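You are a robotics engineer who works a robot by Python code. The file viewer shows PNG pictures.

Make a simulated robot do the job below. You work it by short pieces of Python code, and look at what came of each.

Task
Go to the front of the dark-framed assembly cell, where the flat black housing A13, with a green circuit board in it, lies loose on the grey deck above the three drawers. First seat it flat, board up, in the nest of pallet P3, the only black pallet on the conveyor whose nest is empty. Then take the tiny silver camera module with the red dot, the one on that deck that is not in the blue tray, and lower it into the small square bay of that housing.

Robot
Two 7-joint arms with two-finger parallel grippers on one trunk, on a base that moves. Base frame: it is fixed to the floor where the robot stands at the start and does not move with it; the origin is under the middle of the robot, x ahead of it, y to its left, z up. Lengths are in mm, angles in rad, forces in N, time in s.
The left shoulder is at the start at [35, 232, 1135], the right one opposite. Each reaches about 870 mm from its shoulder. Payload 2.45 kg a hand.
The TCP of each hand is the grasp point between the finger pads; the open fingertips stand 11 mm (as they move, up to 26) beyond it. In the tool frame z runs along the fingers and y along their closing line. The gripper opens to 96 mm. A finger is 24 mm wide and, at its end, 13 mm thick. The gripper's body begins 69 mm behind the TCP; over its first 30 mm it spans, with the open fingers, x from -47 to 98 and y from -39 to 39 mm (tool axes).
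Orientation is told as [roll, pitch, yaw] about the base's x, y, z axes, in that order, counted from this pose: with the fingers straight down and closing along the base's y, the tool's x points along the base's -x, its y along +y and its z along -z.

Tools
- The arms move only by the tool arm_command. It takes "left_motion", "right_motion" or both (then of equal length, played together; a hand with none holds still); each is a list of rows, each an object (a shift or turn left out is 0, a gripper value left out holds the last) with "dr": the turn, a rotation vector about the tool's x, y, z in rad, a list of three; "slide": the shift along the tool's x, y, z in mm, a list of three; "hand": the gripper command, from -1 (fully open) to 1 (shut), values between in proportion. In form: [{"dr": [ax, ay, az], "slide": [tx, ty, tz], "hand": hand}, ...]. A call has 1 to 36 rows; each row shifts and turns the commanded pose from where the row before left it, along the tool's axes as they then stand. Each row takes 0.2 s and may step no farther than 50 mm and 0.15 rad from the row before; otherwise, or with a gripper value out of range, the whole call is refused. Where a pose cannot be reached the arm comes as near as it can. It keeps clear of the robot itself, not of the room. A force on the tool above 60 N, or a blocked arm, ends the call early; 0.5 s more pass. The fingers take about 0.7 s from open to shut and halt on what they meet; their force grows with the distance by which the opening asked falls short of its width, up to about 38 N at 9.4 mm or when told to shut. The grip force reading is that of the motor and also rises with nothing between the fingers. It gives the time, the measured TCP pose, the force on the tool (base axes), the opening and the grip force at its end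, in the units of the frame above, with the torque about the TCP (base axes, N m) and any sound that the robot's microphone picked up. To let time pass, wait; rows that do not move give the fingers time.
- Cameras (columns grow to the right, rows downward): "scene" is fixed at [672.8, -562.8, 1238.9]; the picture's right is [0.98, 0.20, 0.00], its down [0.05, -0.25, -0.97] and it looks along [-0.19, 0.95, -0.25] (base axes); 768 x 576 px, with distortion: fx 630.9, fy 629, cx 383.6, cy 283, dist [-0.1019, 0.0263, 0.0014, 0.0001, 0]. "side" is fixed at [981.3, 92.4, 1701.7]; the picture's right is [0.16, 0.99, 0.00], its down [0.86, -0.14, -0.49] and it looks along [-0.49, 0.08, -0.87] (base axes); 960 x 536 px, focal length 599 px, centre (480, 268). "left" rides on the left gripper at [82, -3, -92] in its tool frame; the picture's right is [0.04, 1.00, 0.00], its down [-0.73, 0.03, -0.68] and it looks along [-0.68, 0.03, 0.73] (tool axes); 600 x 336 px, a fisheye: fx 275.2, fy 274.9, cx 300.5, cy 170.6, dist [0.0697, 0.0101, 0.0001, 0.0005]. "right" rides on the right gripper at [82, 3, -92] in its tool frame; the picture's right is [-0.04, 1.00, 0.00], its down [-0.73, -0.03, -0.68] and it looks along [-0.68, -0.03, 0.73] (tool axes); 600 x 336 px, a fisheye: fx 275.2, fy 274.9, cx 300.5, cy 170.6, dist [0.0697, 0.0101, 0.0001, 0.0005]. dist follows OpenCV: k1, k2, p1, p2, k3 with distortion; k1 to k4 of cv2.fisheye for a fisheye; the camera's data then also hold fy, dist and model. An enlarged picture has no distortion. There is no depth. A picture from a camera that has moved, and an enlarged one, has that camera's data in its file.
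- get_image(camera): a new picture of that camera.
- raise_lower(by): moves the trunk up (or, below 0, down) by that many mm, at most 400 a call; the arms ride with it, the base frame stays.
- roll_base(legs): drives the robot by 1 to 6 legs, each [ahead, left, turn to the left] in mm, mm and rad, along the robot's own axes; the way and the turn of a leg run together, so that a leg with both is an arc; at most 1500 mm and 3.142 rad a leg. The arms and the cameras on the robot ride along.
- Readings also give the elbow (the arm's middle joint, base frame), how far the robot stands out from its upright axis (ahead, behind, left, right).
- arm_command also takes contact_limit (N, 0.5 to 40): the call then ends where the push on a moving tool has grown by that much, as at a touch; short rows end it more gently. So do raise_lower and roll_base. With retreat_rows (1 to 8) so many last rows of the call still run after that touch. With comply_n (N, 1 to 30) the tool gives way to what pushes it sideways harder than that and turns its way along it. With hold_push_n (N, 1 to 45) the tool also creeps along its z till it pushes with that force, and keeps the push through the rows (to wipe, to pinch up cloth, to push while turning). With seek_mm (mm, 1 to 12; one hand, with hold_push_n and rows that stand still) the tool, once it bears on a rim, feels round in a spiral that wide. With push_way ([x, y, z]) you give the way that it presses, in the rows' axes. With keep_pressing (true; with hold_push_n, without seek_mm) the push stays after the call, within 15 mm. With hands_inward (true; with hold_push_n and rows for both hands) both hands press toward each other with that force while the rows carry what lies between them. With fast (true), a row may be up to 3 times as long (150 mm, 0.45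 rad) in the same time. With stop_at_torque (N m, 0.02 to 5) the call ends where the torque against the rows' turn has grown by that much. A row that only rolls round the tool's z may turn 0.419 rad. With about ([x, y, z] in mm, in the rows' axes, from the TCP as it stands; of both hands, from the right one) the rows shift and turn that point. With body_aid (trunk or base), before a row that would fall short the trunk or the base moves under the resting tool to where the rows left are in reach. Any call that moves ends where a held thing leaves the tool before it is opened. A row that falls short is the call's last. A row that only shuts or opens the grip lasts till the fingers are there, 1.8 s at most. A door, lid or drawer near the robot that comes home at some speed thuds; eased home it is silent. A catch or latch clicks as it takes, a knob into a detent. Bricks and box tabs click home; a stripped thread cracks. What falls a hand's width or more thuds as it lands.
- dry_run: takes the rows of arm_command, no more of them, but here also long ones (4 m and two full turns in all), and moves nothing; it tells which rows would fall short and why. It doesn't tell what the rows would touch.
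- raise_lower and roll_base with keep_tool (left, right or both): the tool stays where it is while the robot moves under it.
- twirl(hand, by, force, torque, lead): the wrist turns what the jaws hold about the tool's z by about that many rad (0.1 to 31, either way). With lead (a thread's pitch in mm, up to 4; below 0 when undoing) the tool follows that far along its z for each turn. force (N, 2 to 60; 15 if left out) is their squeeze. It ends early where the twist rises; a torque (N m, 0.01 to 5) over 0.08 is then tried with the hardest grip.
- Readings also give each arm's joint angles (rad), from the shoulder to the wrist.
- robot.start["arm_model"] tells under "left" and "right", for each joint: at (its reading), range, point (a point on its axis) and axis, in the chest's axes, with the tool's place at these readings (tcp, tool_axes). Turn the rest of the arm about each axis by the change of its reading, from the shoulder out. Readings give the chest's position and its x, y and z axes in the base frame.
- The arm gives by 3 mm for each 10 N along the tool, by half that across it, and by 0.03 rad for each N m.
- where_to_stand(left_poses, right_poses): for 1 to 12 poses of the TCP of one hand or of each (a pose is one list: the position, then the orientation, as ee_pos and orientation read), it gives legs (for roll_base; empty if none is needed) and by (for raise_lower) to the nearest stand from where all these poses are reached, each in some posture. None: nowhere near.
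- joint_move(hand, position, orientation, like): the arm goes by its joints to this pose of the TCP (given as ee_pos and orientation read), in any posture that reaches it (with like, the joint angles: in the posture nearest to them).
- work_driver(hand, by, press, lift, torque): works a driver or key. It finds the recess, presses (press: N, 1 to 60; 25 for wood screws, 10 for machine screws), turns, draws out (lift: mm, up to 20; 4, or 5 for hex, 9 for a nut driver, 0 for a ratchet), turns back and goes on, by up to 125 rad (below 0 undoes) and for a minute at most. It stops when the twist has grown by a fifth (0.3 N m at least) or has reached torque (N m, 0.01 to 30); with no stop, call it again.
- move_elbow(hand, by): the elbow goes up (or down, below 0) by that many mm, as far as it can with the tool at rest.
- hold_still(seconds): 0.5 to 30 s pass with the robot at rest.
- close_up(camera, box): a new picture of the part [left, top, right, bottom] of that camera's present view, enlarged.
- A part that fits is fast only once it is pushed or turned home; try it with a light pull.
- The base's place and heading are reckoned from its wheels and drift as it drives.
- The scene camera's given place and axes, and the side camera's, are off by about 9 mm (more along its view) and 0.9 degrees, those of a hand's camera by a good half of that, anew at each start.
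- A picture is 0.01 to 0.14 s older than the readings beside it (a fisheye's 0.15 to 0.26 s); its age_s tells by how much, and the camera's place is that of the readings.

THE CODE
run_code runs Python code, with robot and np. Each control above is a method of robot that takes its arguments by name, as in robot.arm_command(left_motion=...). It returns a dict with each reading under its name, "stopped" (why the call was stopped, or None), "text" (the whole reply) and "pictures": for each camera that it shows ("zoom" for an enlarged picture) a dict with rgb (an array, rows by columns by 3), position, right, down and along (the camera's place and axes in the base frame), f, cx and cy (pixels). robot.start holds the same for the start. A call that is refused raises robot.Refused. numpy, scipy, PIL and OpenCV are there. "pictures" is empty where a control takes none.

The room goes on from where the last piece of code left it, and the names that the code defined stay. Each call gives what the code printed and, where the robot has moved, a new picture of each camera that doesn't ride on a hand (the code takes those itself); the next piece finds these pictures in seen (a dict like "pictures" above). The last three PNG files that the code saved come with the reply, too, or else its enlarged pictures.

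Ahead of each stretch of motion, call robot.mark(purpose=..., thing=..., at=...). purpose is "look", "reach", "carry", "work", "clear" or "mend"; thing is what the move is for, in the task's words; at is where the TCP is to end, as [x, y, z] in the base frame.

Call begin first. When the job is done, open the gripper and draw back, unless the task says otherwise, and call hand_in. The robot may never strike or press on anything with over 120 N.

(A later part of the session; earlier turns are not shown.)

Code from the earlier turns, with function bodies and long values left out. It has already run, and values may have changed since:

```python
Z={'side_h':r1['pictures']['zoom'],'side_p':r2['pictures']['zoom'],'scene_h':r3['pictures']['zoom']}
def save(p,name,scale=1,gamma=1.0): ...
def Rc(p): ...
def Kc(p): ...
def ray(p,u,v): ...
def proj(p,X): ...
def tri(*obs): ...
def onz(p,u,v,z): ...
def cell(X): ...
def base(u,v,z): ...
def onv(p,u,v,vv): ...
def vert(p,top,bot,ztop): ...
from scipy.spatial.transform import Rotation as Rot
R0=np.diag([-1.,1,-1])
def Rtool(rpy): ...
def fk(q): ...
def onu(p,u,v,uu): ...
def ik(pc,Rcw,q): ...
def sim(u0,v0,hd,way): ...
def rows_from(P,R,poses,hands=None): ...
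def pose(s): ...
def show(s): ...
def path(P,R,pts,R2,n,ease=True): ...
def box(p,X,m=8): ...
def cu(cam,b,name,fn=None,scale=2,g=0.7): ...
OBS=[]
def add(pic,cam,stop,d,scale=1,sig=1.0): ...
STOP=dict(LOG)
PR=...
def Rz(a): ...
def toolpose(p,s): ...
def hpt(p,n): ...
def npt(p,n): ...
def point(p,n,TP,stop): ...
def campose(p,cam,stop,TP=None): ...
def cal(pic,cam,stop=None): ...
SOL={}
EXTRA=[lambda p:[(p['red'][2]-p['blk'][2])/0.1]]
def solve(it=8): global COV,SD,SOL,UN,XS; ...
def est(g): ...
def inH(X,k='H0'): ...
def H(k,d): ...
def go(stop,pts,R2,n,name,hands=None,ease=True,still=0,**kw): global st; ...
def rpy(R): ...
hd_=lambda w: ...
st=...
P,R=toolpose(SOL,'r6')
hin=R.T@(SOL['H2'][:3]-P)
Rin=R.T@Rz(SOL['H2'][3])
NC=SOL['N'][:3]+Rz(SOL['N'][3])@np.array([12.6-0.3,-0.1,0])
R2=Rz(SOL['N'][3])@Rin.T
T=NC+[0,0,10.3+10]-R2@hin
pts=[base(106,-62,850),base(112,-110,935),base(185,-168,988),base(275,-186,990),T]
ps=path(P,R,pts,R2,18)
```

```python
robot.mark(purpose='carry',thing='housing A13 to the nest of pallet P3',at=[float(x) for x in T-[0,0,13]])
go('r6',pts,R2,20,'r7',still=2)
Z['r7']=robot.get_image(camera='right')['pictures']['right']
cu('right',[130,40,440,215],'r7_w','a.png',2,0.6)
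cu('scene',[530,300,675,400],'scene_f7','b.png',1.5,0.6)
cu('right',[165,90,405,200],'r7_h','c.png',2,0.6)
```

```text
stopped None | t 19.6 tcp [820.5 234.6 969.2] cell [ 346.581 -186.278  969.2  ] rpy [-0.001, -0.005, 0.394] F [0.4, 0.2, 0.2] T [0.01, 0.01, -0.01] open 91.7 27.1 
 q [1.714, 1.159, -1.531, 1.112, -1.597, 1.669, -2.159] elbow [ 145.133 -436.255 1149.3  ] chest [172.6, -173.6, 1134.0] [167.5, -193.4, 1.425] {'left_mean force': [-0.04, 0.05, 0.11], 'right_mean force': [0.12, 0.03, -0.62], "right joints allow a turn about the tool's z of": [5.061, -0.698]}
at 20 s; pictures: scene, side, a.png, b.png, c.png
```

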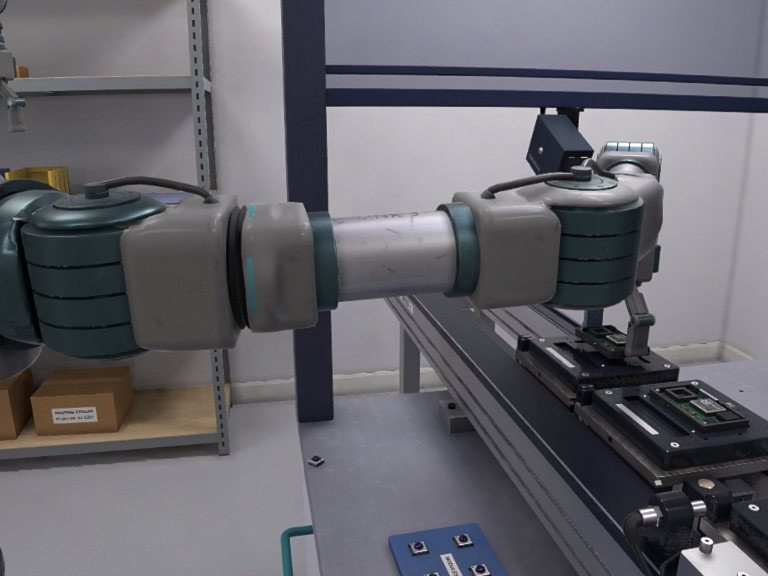

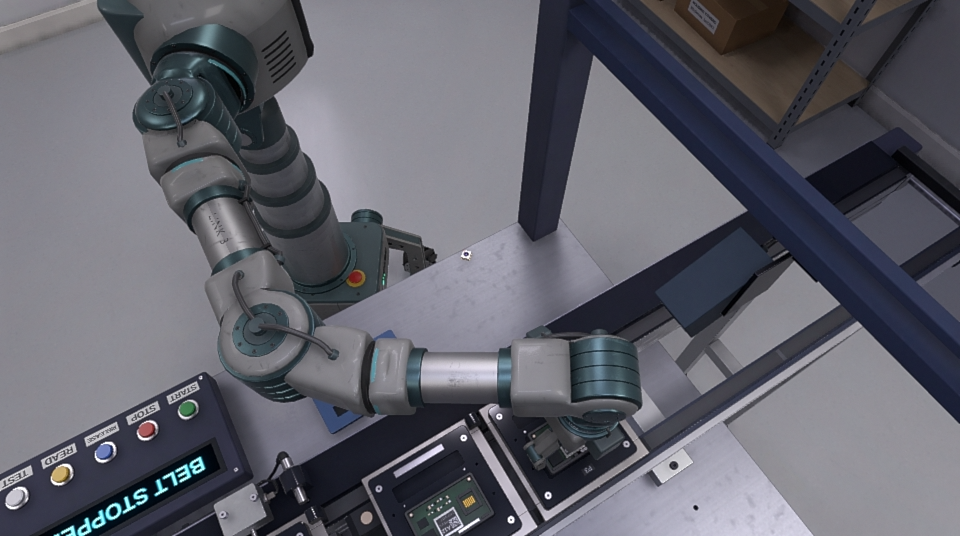

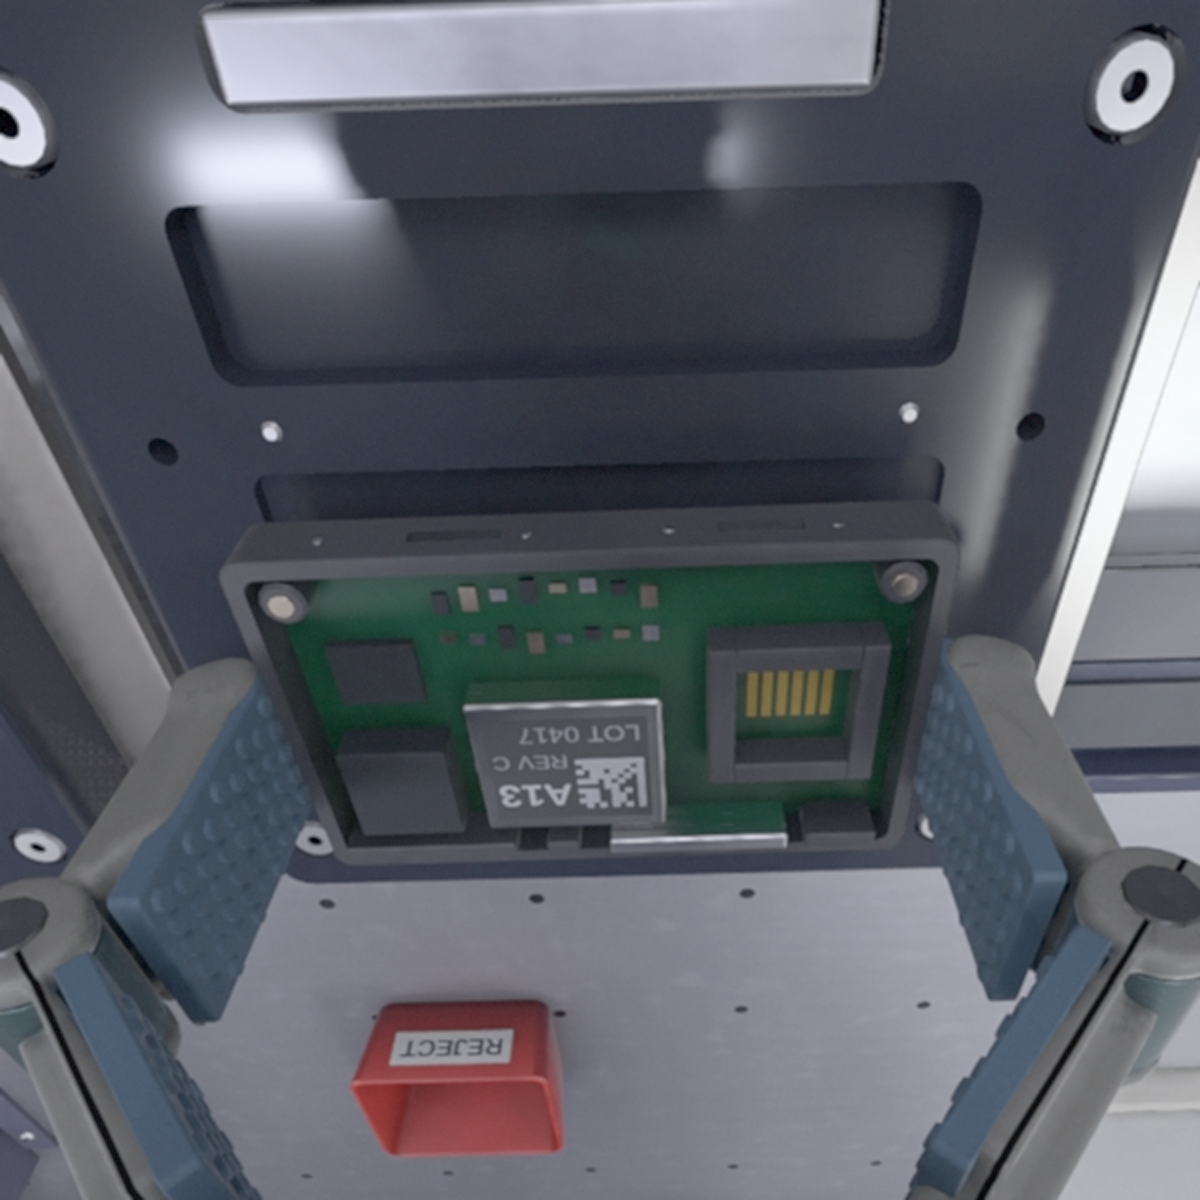

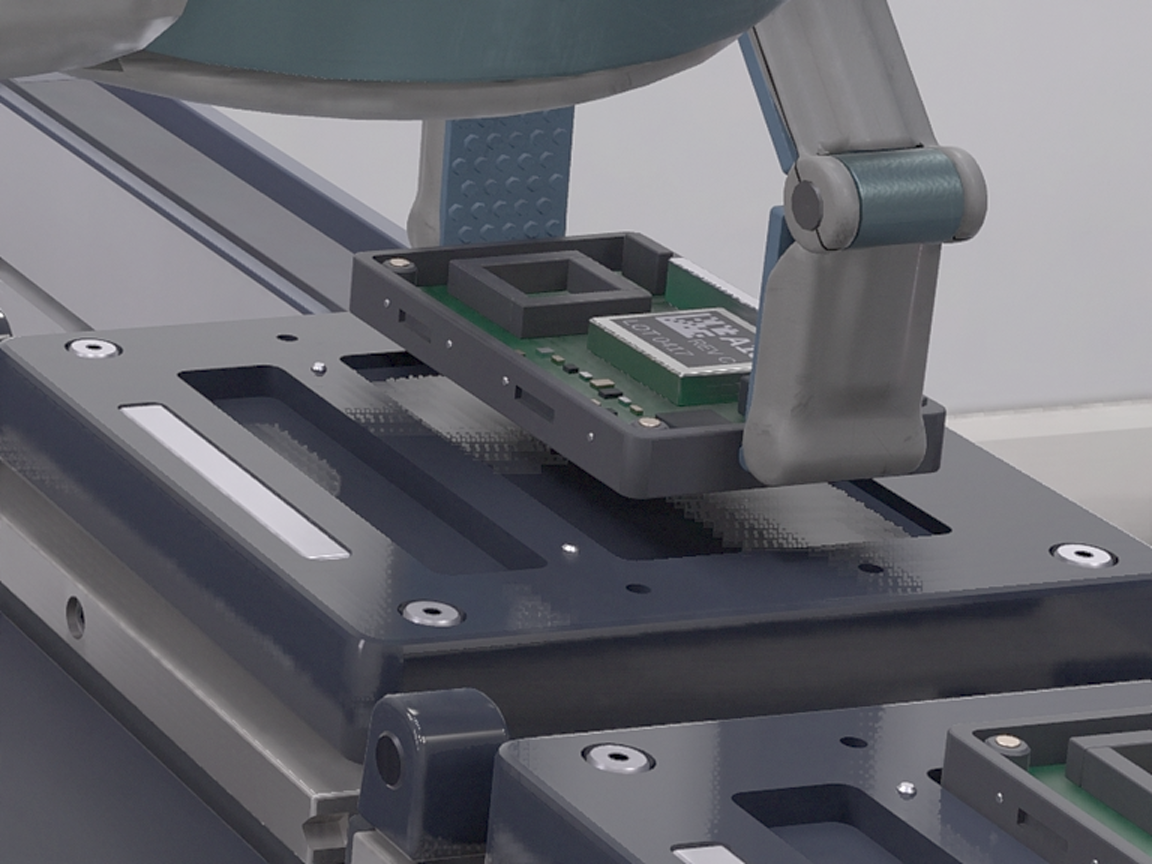

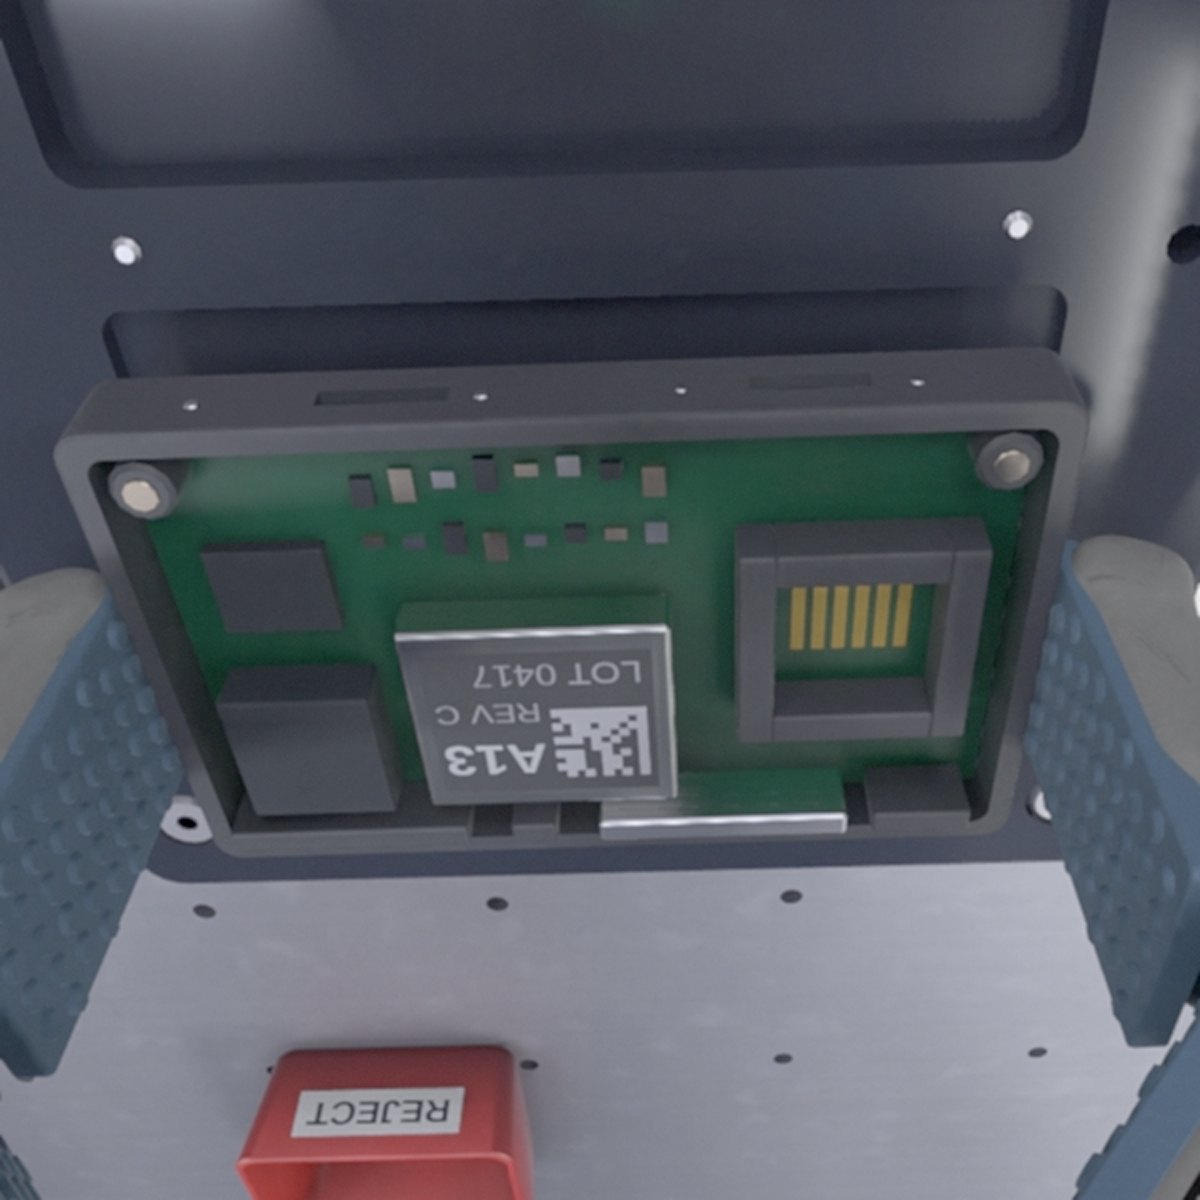

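```python
PR['HT']=(np.r_[hin,0,0,0],None)
OBS[:]=[(o[:3]+(o[3].replace('H2:','HT:'),)+o[4:]) for o in OBS]
EXTRA.append(lambda p:np.r_[(toolpose(p,'r6')[0]+toolpose(p,'r6')[1]@p['HT'][:3]-p['H2'][:3])/0.05,Rot.from_matrix(toolpose(p,'r6')[1]@Rot.from_rotvec(p['HT'][3:]).as_matrix()@R0@Rz(-p['H2'][3])).as_rotvec()/0.001])
add('r7_w','right','r7',{'N:s1':(1134,85),'N:s4':(5,122),'N:h1':(1031,426),'N:h4':(163,451),'N:s3':(315,840),'HT:boss1':(280.5,606),'HT:boss2':(905,585)},2,0.6)
add('scene_f7','scene','r7',{'N:s1':(93,346.5),'N:s4':(433,611),'N:s3':(1085,553.5),'N:h1':(287,338),'N:h4':(638.5,589),'N:h3':(871,569),'HT:boss1':(399.5,262.5),'HT:boss2':(399.5,262.5),'HT:sh_fl':(588,318),'HT:sh_fr':(681,376)},1.5,0.8)
OBS[:]=[o for o in OBS if not(o[0]=='scene_f7' and o[3]=='HT:boss1')];add('scene_f7','scene','r7',{'HT:boss1':(649,422.5)},1.5,0.8)
solve()
for k in ('mount','HT','hb','N','pal','d_r6','d_r7'): print(k,SOL[k],SD[k])
def rel(p,s):
    P,R=toolpose(p,s);return np.r_[Rz(-p['N'][3])@(P+R@p['HT'][:3]-p['N'][:3]),Rot.from_matrix(Rz(-p['N'][3])@R@Rot.from_rotvec(p['HT'][3:]).as_matrix()@R0).as_rotvec()]
print(est(lambda p:rel(p,'r7')))
zN=SOL['N'][2]
c=cal('side_n','side');print('nest',[inH(onz(c,u/1.5,v/1.5,zN),'N')[:2] for u,v in [(630,248),(1000,250),(480,580),(1000,497)]])
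c=cal('scene_n','scene');print('nest',[inH(onz(c,u/1.5,v/1.5,zN),'N')[:2] for u,v in [(450,268),(850,386),(265,304),(1020,519)]])
c=cal('r7_h','right','r7');print('nest',[inH(onz(c,u/2,v/2,zN),'N')[:2] for u,v in [(300,306),(900,288),(111,362),(1063,338)]])
zb=zN+rel(SOL,'r7')[2];print('hous',[inH(onz(c,u/2,v/2,zb-10.3),'N')[:2] for u,v in [(300,373),(900,353)]],[inH(onz(c,u/2,v/2,zb-.3),'N')[:2] for u,v in [(300,854),(900,836),(75,515),(1073,500)]])
```

```text
it 7 rms 0.9247154600159536
  out scene_h2 H0:bay_o_fr [-0.393  2.983]
  out scene_h2 H0:sh_fr [ 0.922 -2.868]
  out fingR T:top-- [2.729 2.783]
  out fingL T:top-+ [-3.066  2.985]
  out side_f2 T:kn-- [1.818 2.74 ]
  out scene_f7 HT:boss2 [4.538 0.437]
  out scene_f7 HT:sh_fl [5.414 1.186]
  out scene_f7 HT:sh_fr [ 3.961 -0.585]
  out scene_f7 HT:boss1 [ 4.7   -0.612]
mount [ 2.974  7.565  0.809 -0.011 -0.003 -0.011] [0.195 0.213 0.214 0.001 0.001 0.001]
HT [ 3.101 -0.087  7.873  0.003  0.002  0.001] [0.145 0.087 0.202 0.002 0.002 0.002]
hb [ 39.293 -21.     -0.   ] [0.07  0.001 0.001]
N [805.646 229.339 940.585   0.389] [0.451 0.463 0.421 0.001]
pal [-56.04   55.921  59.356   0.283 -20.     19.972  57.366] [0.1   0.16  0.111 0.093 0.001 0.117 0.103]
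d_r6 [-0.094  0.096  0.426 -0.001  0.001  0.001] [0.354 0.392 0.346 0.002 0.002 0.002]
d_r7 [-0.555  0.611 -0.852 -0.    -0.003 -0.001] [0.464 0.477 0.415 0.002 0.002 0.001]
(array([12.42 , -0.107, 19.866, -0.005, -0.006,  0.003]), array([0.116, 0.108, 0.141, 0.002, 0.003, 0.002]))
nest [array([-16.59 ,  -0.629]), array([12.382, 47.182]), array([ 12.538, -47.142]), array([42.  , 25.31])]
nest [array([14.785, 46.857]), array([42.25 , -3.154]), array([-16.124,  39.397]), array([ 37.021, -46.948])]
nest [array([-16.46 , -27.169]), array([-16.593,  30.887]), array([-11.191, -47.355]), array([-10.973,  47.553])]
hous [array([-14.368, -25.629]), array([-14.732,  29.8  ])] [array([ 41.227, -36.491]), array([40.514, 33.507]), array([ -6.087, -46.103]), array([-4.905, 45.163])]
at 20 s; pictures: none, as the robot has not moved
```

```python
P,R=toolpose(SOL,'r7');Rn=Rz(SOL['N'][3])
T=P+Rn@np.array([0.1,0.3,-13.6]);R2=Rot.from_rotvec(Rn@np.array([.003,.004,-.003])).as_matrix()@R
robot.mark(purpose='carry',thing='housing A13 into the nest of pallet P3',at=[float(x) for x in T])
go('r7',[T],R2,7,'r8',contact_limit=4,still=2)
cu('right',[130,40,440,215],'r8_w','a.png',2,0.6)
cu('scene',[530,300,675,400],'scene_f8','b.png',1.5,0.6)
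```

```text
stopped stopped in row 7 (right hand): the force on the tool changed by as much as was asked; the commanded pose now lies on the row's line, as far along as the tool got | t 21.6 tcp [820.6 236.5 959.3] cell [ 347.389 -184.556  959.3  ] rpy [0.013, 0.002, 0.394] F [0.5, 0.4, 0.7] T [0.05, 0.0, 0.02] open 91.7 27.0 
 q [1.691, 1.159, -1.527, 1.1, -1.585, 1.642, -2.166] elbow [ 143.292 -436.802 1143.6  ] chest [172.2, -173.9, 1134.0] [167.5, -193.5, 1.425] {"right joints allow a turn about the tool's z of": [5.061, -0.698], 'stopped in row 7 (right hand)': "the force on the tool changed by as much as was asked; the commanded pose now lies on the row's line, as far along as the tool got"}
at 22 s; pictures: scene, side, a.png, b.png
```

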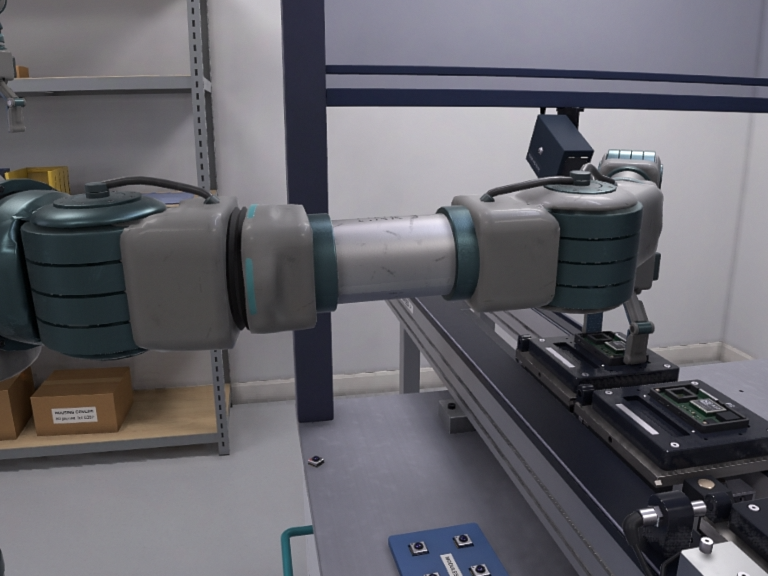

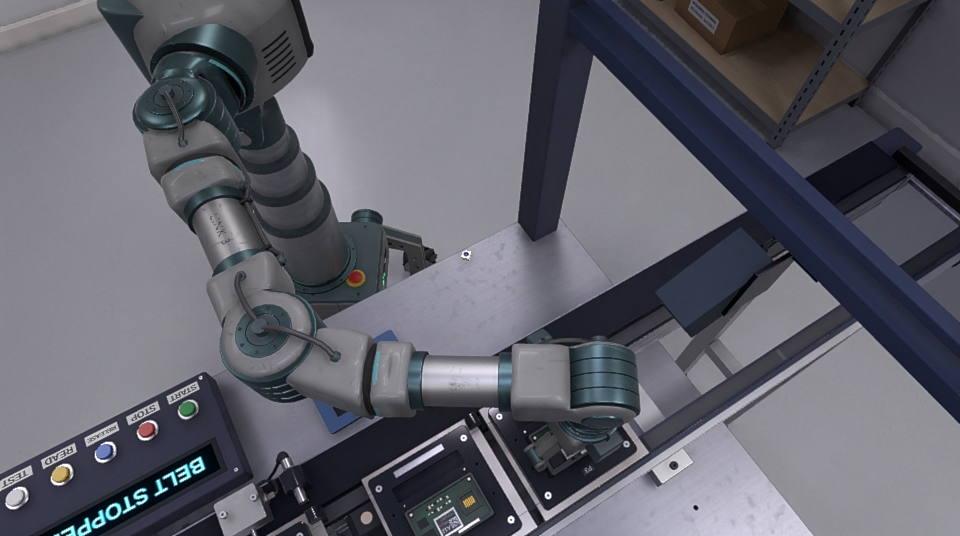

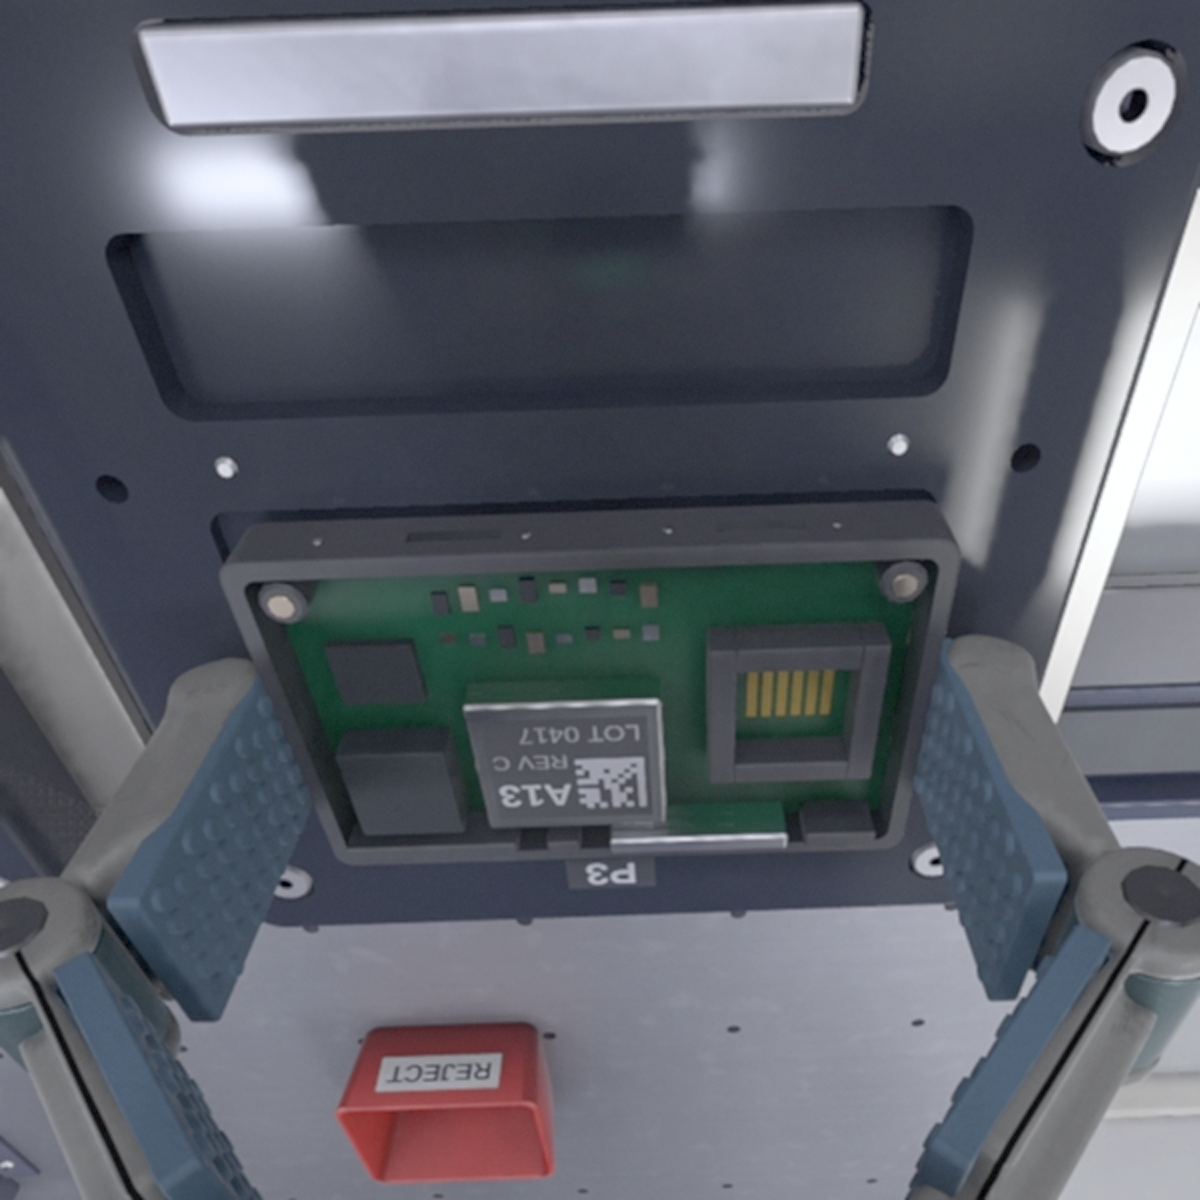

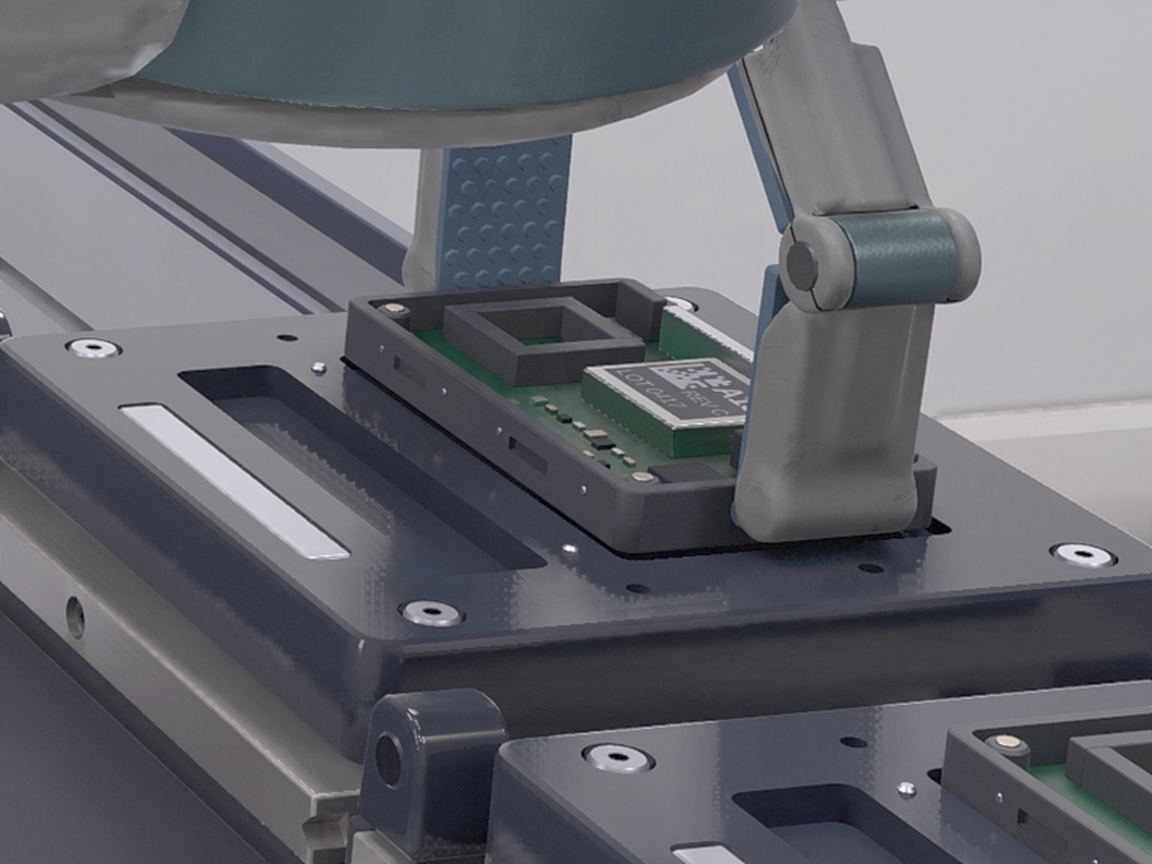

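```python
add('r8_w','right','r8',{'N:s1':(1133,104),'N:h1':(1026,458),'N:h4':(112,489),'N:s3':(288,882),'N:s2':(936,861),'HT:boss1':(280.5,606),'HT:boss2':(905,585)},2,0.6)
add('scene_f8','scene','r8',{'HT:boss1':(642,477),'HT:boss2':(394,307.5),'HT:sh_fl':(583,367),'HT:sh_fr':(674,428)},1.5,0.8)
solve(4)
print(est(lambda p:rel(p,'r7')));print(est(lambda p:rel(p,'r8')))
def fkw(x):
    p,Rf,_,_=fk(x['right_joint angles']);ca=np.array(x['chest axes']).T;return ca@p+x['chest position'],ca@Rf
for s in ('r5','r6','r7','r8'):
    P,R=toolpose(SOL,s);p,Rf=fkw(STOP[s]);print(s,P,rpy(R),'fk',p-P,rpy(Rf),STOP[s]['chest axes'][2])
x=STOP['r7'];ca=np.array(x['chest axes']).T;q=np.array(x['right_joint angles']);p,Rf,pts_,axs=fk(q)
J=np.array([np.r_[Rn.T@ca@np.cross(a,p-o),Rn.T@ca@a] for a,o in zip(axs,pts_)]).T;print(J)
dq=np.array(STOP['r8']['right_joint angles'])-q;print(dq,J@dq)
```

```text
it 3 rms 0.9766340475729686
  out scene_h2 H0:bay_o_fr [-0.424  2.912]
  out scene_h2 H0:sh_fr [ 0.882 -2.789]
  out fingR T:top-- [3.023 2.816]
  out fingL T:top++ [-2.679  0.239]
  out fingL T:top-+ [-3.377  2.996]
  out side_f2 T:kn-- [1.846 2.563]
  out r7_w N:s1 [-3.102  1.521]
  out r7_w N:h1 [-3.203  1.015]
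  out scene_f7 HT:boss2 [5.084 0.882]
  out scene_f7 HT:sh_fl [6.353 1.49 ]
  out scene_f7 HT:sh_fr [ 5.156 -0.201]
  out scene_f7 HT:boss1 [5.957 0.086]
(array([12.622, -0.004, 19.716, -0.005, -0.006,  0.004]), array([0.106, 0.108, 0.135, 0.002, 0.003, 0.002]))
(array([12.414,  2.281, 10.262,  0.011,  0.002,  0.004]), array([0.098, 0.098, 0.131, 0.002, 0.003, 0.002]))
r5 [550.116 272.452 812.481] [-0.009  0.004 -0.144] fk [ 2.999 -0.796  1.343] [-0.003  0.005 -0.144] [0.0111, 0.0776, 0.9969]
r6 [549.782 272.739 803.002] [ 0.003 -0.002 -0.144] fk [ 2.314 -1.767  1.858] [ 0.009  0.002 -0.145] [0.011, 0.0773, 0.9969]
r7 [820.409 235.018 968.591] [-0.003 -0.008  0.393] fk [ 1.306 -3.877  1.845] [ 0.004 -0.005  0.394] [0.0123, 0.0768, 0.997]
r8 [819.466 236.961 959.111] [0.014 0.001 0.394] fk [ 3.224 -4.349  1.747] [0.018 0.001 0.39 ] [0.0119, 0.0766, 0.997]
[[  83.639  224.108   14.362 -228.242 -171.627 -113.764   -0.03 ]
 [ 138.085 -537.493  174.714  192.397  113.243 -172.422   -0.043]
 [ 479.358  -25.67   300.244   10.893   -0.479   -1.352   -0.   ]
 [   0.86     0.033    0.992   -0.037    0.548   -0.835    0.005]
 [  -0.51     0.061   -0.124   -0.101    0.83     0.551    0.004]
 [  -0.003   -0.998    0.025    0.994    0.104   -0.002   -1.   ]]
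[-0.023  0.     0.004 -0.012  0.012 -0.027 -0.007] [ 1.885  1.229 -9.924  0.014  0.008 -0.003]
at 22 s; pictures: none, as the robot has not moved
```

```python
OBS[:]=[o for o in OBS if not(o[0]=='scene_f7' and o[3].startswith('HT'))]
P,R=toolpose(SOL,'r8');Rn=Rz(SOL['N'][3])
T=P+Rn@np.array([0.1,-2.1,0.2])
robot.mark(purpose='carry',thing='housing A13 into the nest of pallet P3',at=[float(x) for x in T-[0,0,3.2]])
go('r8',[T],R,2,'r9',still=1)
cu('right',[130,40,440,215],'r9_w','a.png',2,0.6)
cu('scene',[530,300,675,400],'scene_f9','b.png',1.5,0.6)
```

```text
stopped None | t 22.3 tcp [821.5 235.7 956.7] cell [ 347.922 -185.635  956.7  ] rpy [0.011, 0.002, 0.394] F [0.5, 0.4, 0.2] T [-0.02, 0.0, 0.0] open 91.7 26.6 
 q [1.688, 1.162, -1.527, 1.105, -1.585, 1.644, -2.168] elbow [ 142.548 -437.04  1141.7  ] chest [172.5, -173.7, 1133.9] [167.5, -193.4, 1.425] {"right joints allow a turn about the tool's z of": [5.061, -0.698]}
at 22 s; pictures: scene, side, a.png, b.png
```

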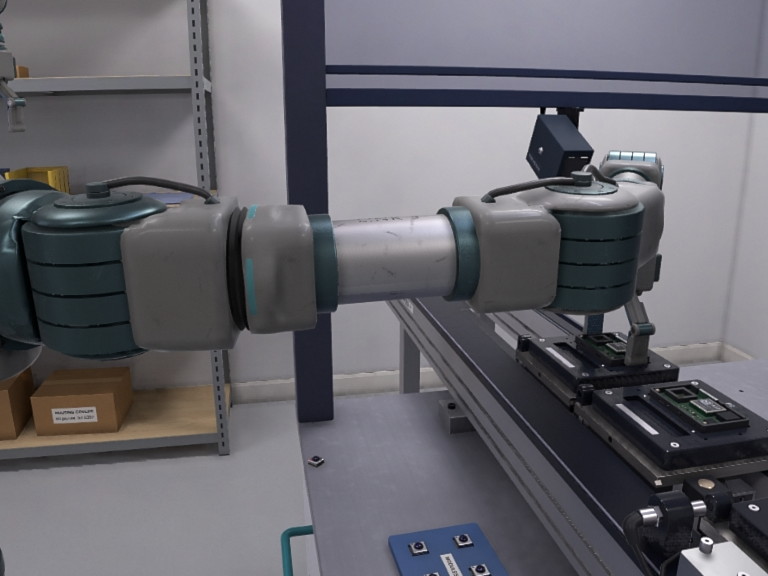

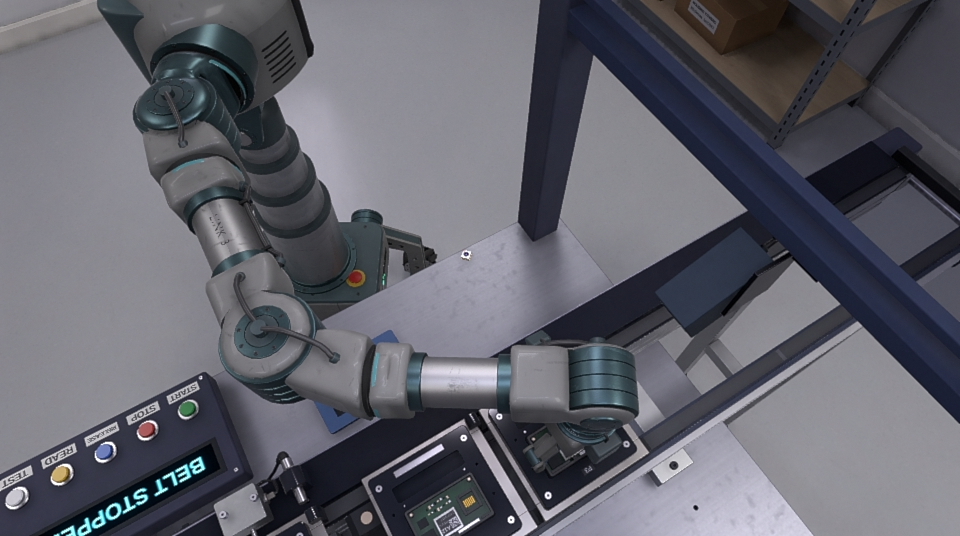

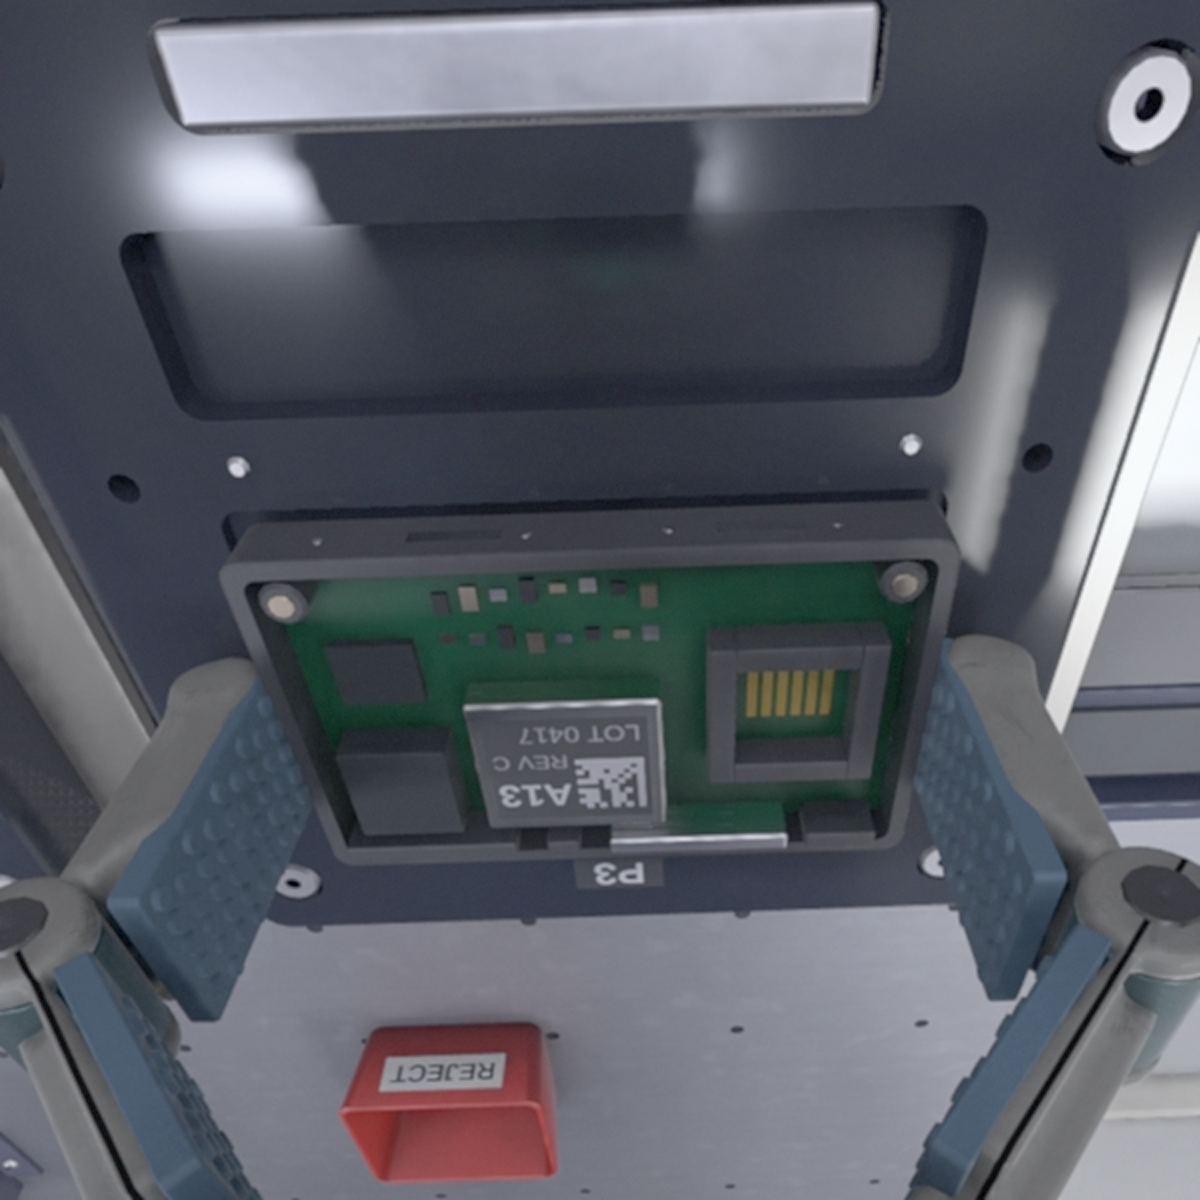

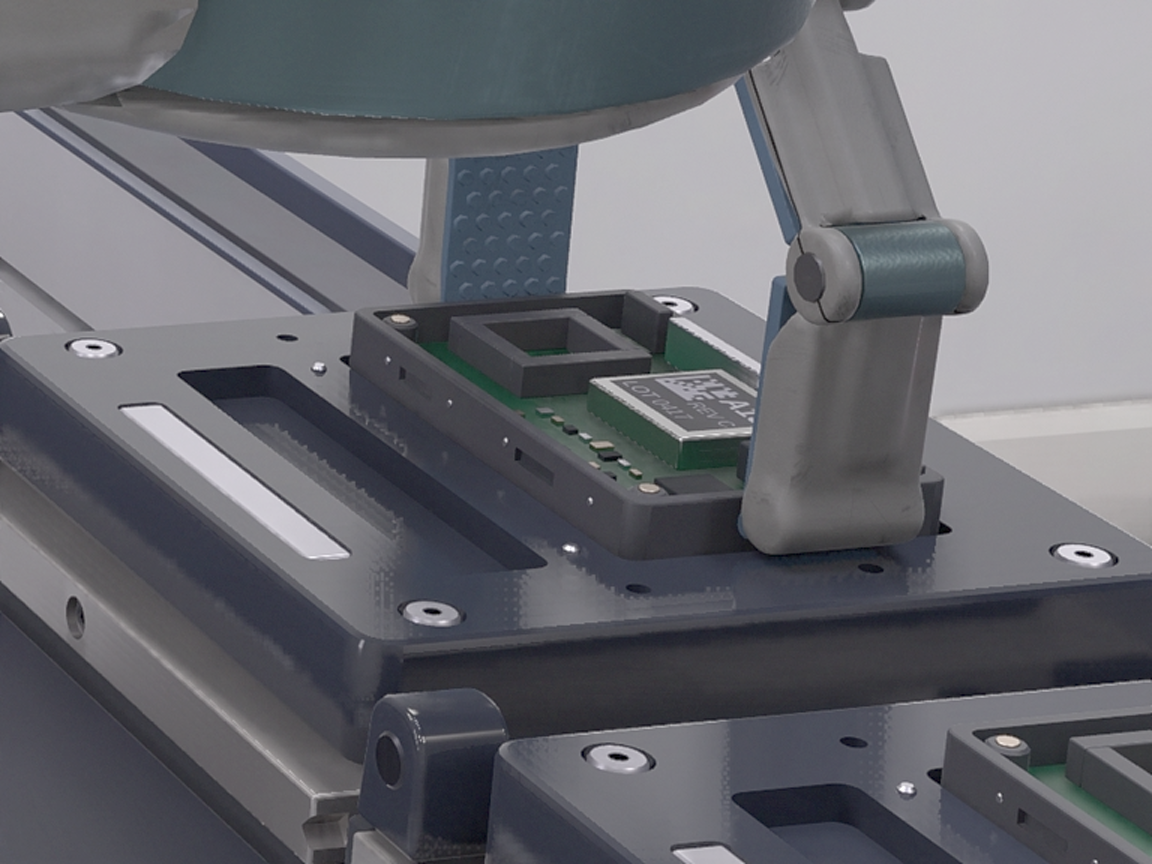

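```python
add('scene_f9','scene','r9',{'HT:boss1':(649,488),'HT:boss2':(401,318.5),'HT:sh_fl':(589,378),'HT:sh_fr':(680,439)},1.5,0.8)
P,R=pose(st)
robot.mark(purpose='carry',thing='housing A13 home in the nest of P3',at=[float(x) for x in P-[0,0,1]])
st=robot.arm_command(right_motion=[{'slide':[0,0,0.7]}]*3+[{'slide':[0,0,0]}],contact_limit=5);show(st)
cu('scene',[530,300,675,400],'scene_f10','a.png',1.5,0.6)
if st['right_ee_pos'][2]<957.5:
    robot.mark(purpose='clear',thing='housing A13',at=st['right_ee_pos'])
    st=robot.arm_command(right_motion=[{'hand':-1}]);show(st);STOP['r10']=st
cu('right',[130,40,440,215],'r10_w','b.png',2,0.6)
cu('scene',[530,300,675,400],'scene_f10b','c.png',1.5,0.6)
```

```text
stopped None | t 23.3 tcp [820.7 234.4 956.7] cell [ 346.691 -186.539  956.7  ] rpy [0.011, 0.002, 0.394] F [-0.7, 1.3, -0.3] T [-0.04, -0.01, 0.03] open 91.7 27.5 
 q [1.686, 1.164, -1.527, 1.11, -1.585, 1.641, -2.164] elbow [ 144.488 -438.907 1142.6  ] chest [172.5, -173.7, 1134.0] [167.5, -193.4, 1.425] {"right joints allow a turn about the tool's z of": [5.061, -0.698]}
stopped None | t 23.9 tcp [820.9 236.2 953.9] cell [ 347.554 -184.946  953.9  ] rpy [0.008, 0.006, 0.392] F [-0.2, 0.4, 0.8] T [0.03, 0.01, -0.01] open 96.0 0.2 
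 q [1.684, 1.161, -1.527, 1.103, -1.583, 1.641, -2.168] elbow [ 142.731 -437.654 1142.9  ] chest [172.5, -173.6, 1134.0] [167.5, -193.4, 1.425] {'left_mean force': [-0.06, -0.13, 0.12], 'right_mean force': [0.31, -0.02, 0.07], "right joints allow a turn about the tool's z of": [5.061, -0.698]}
at 24 s; pictures: scene, side, a.png, b.png, c.png
```

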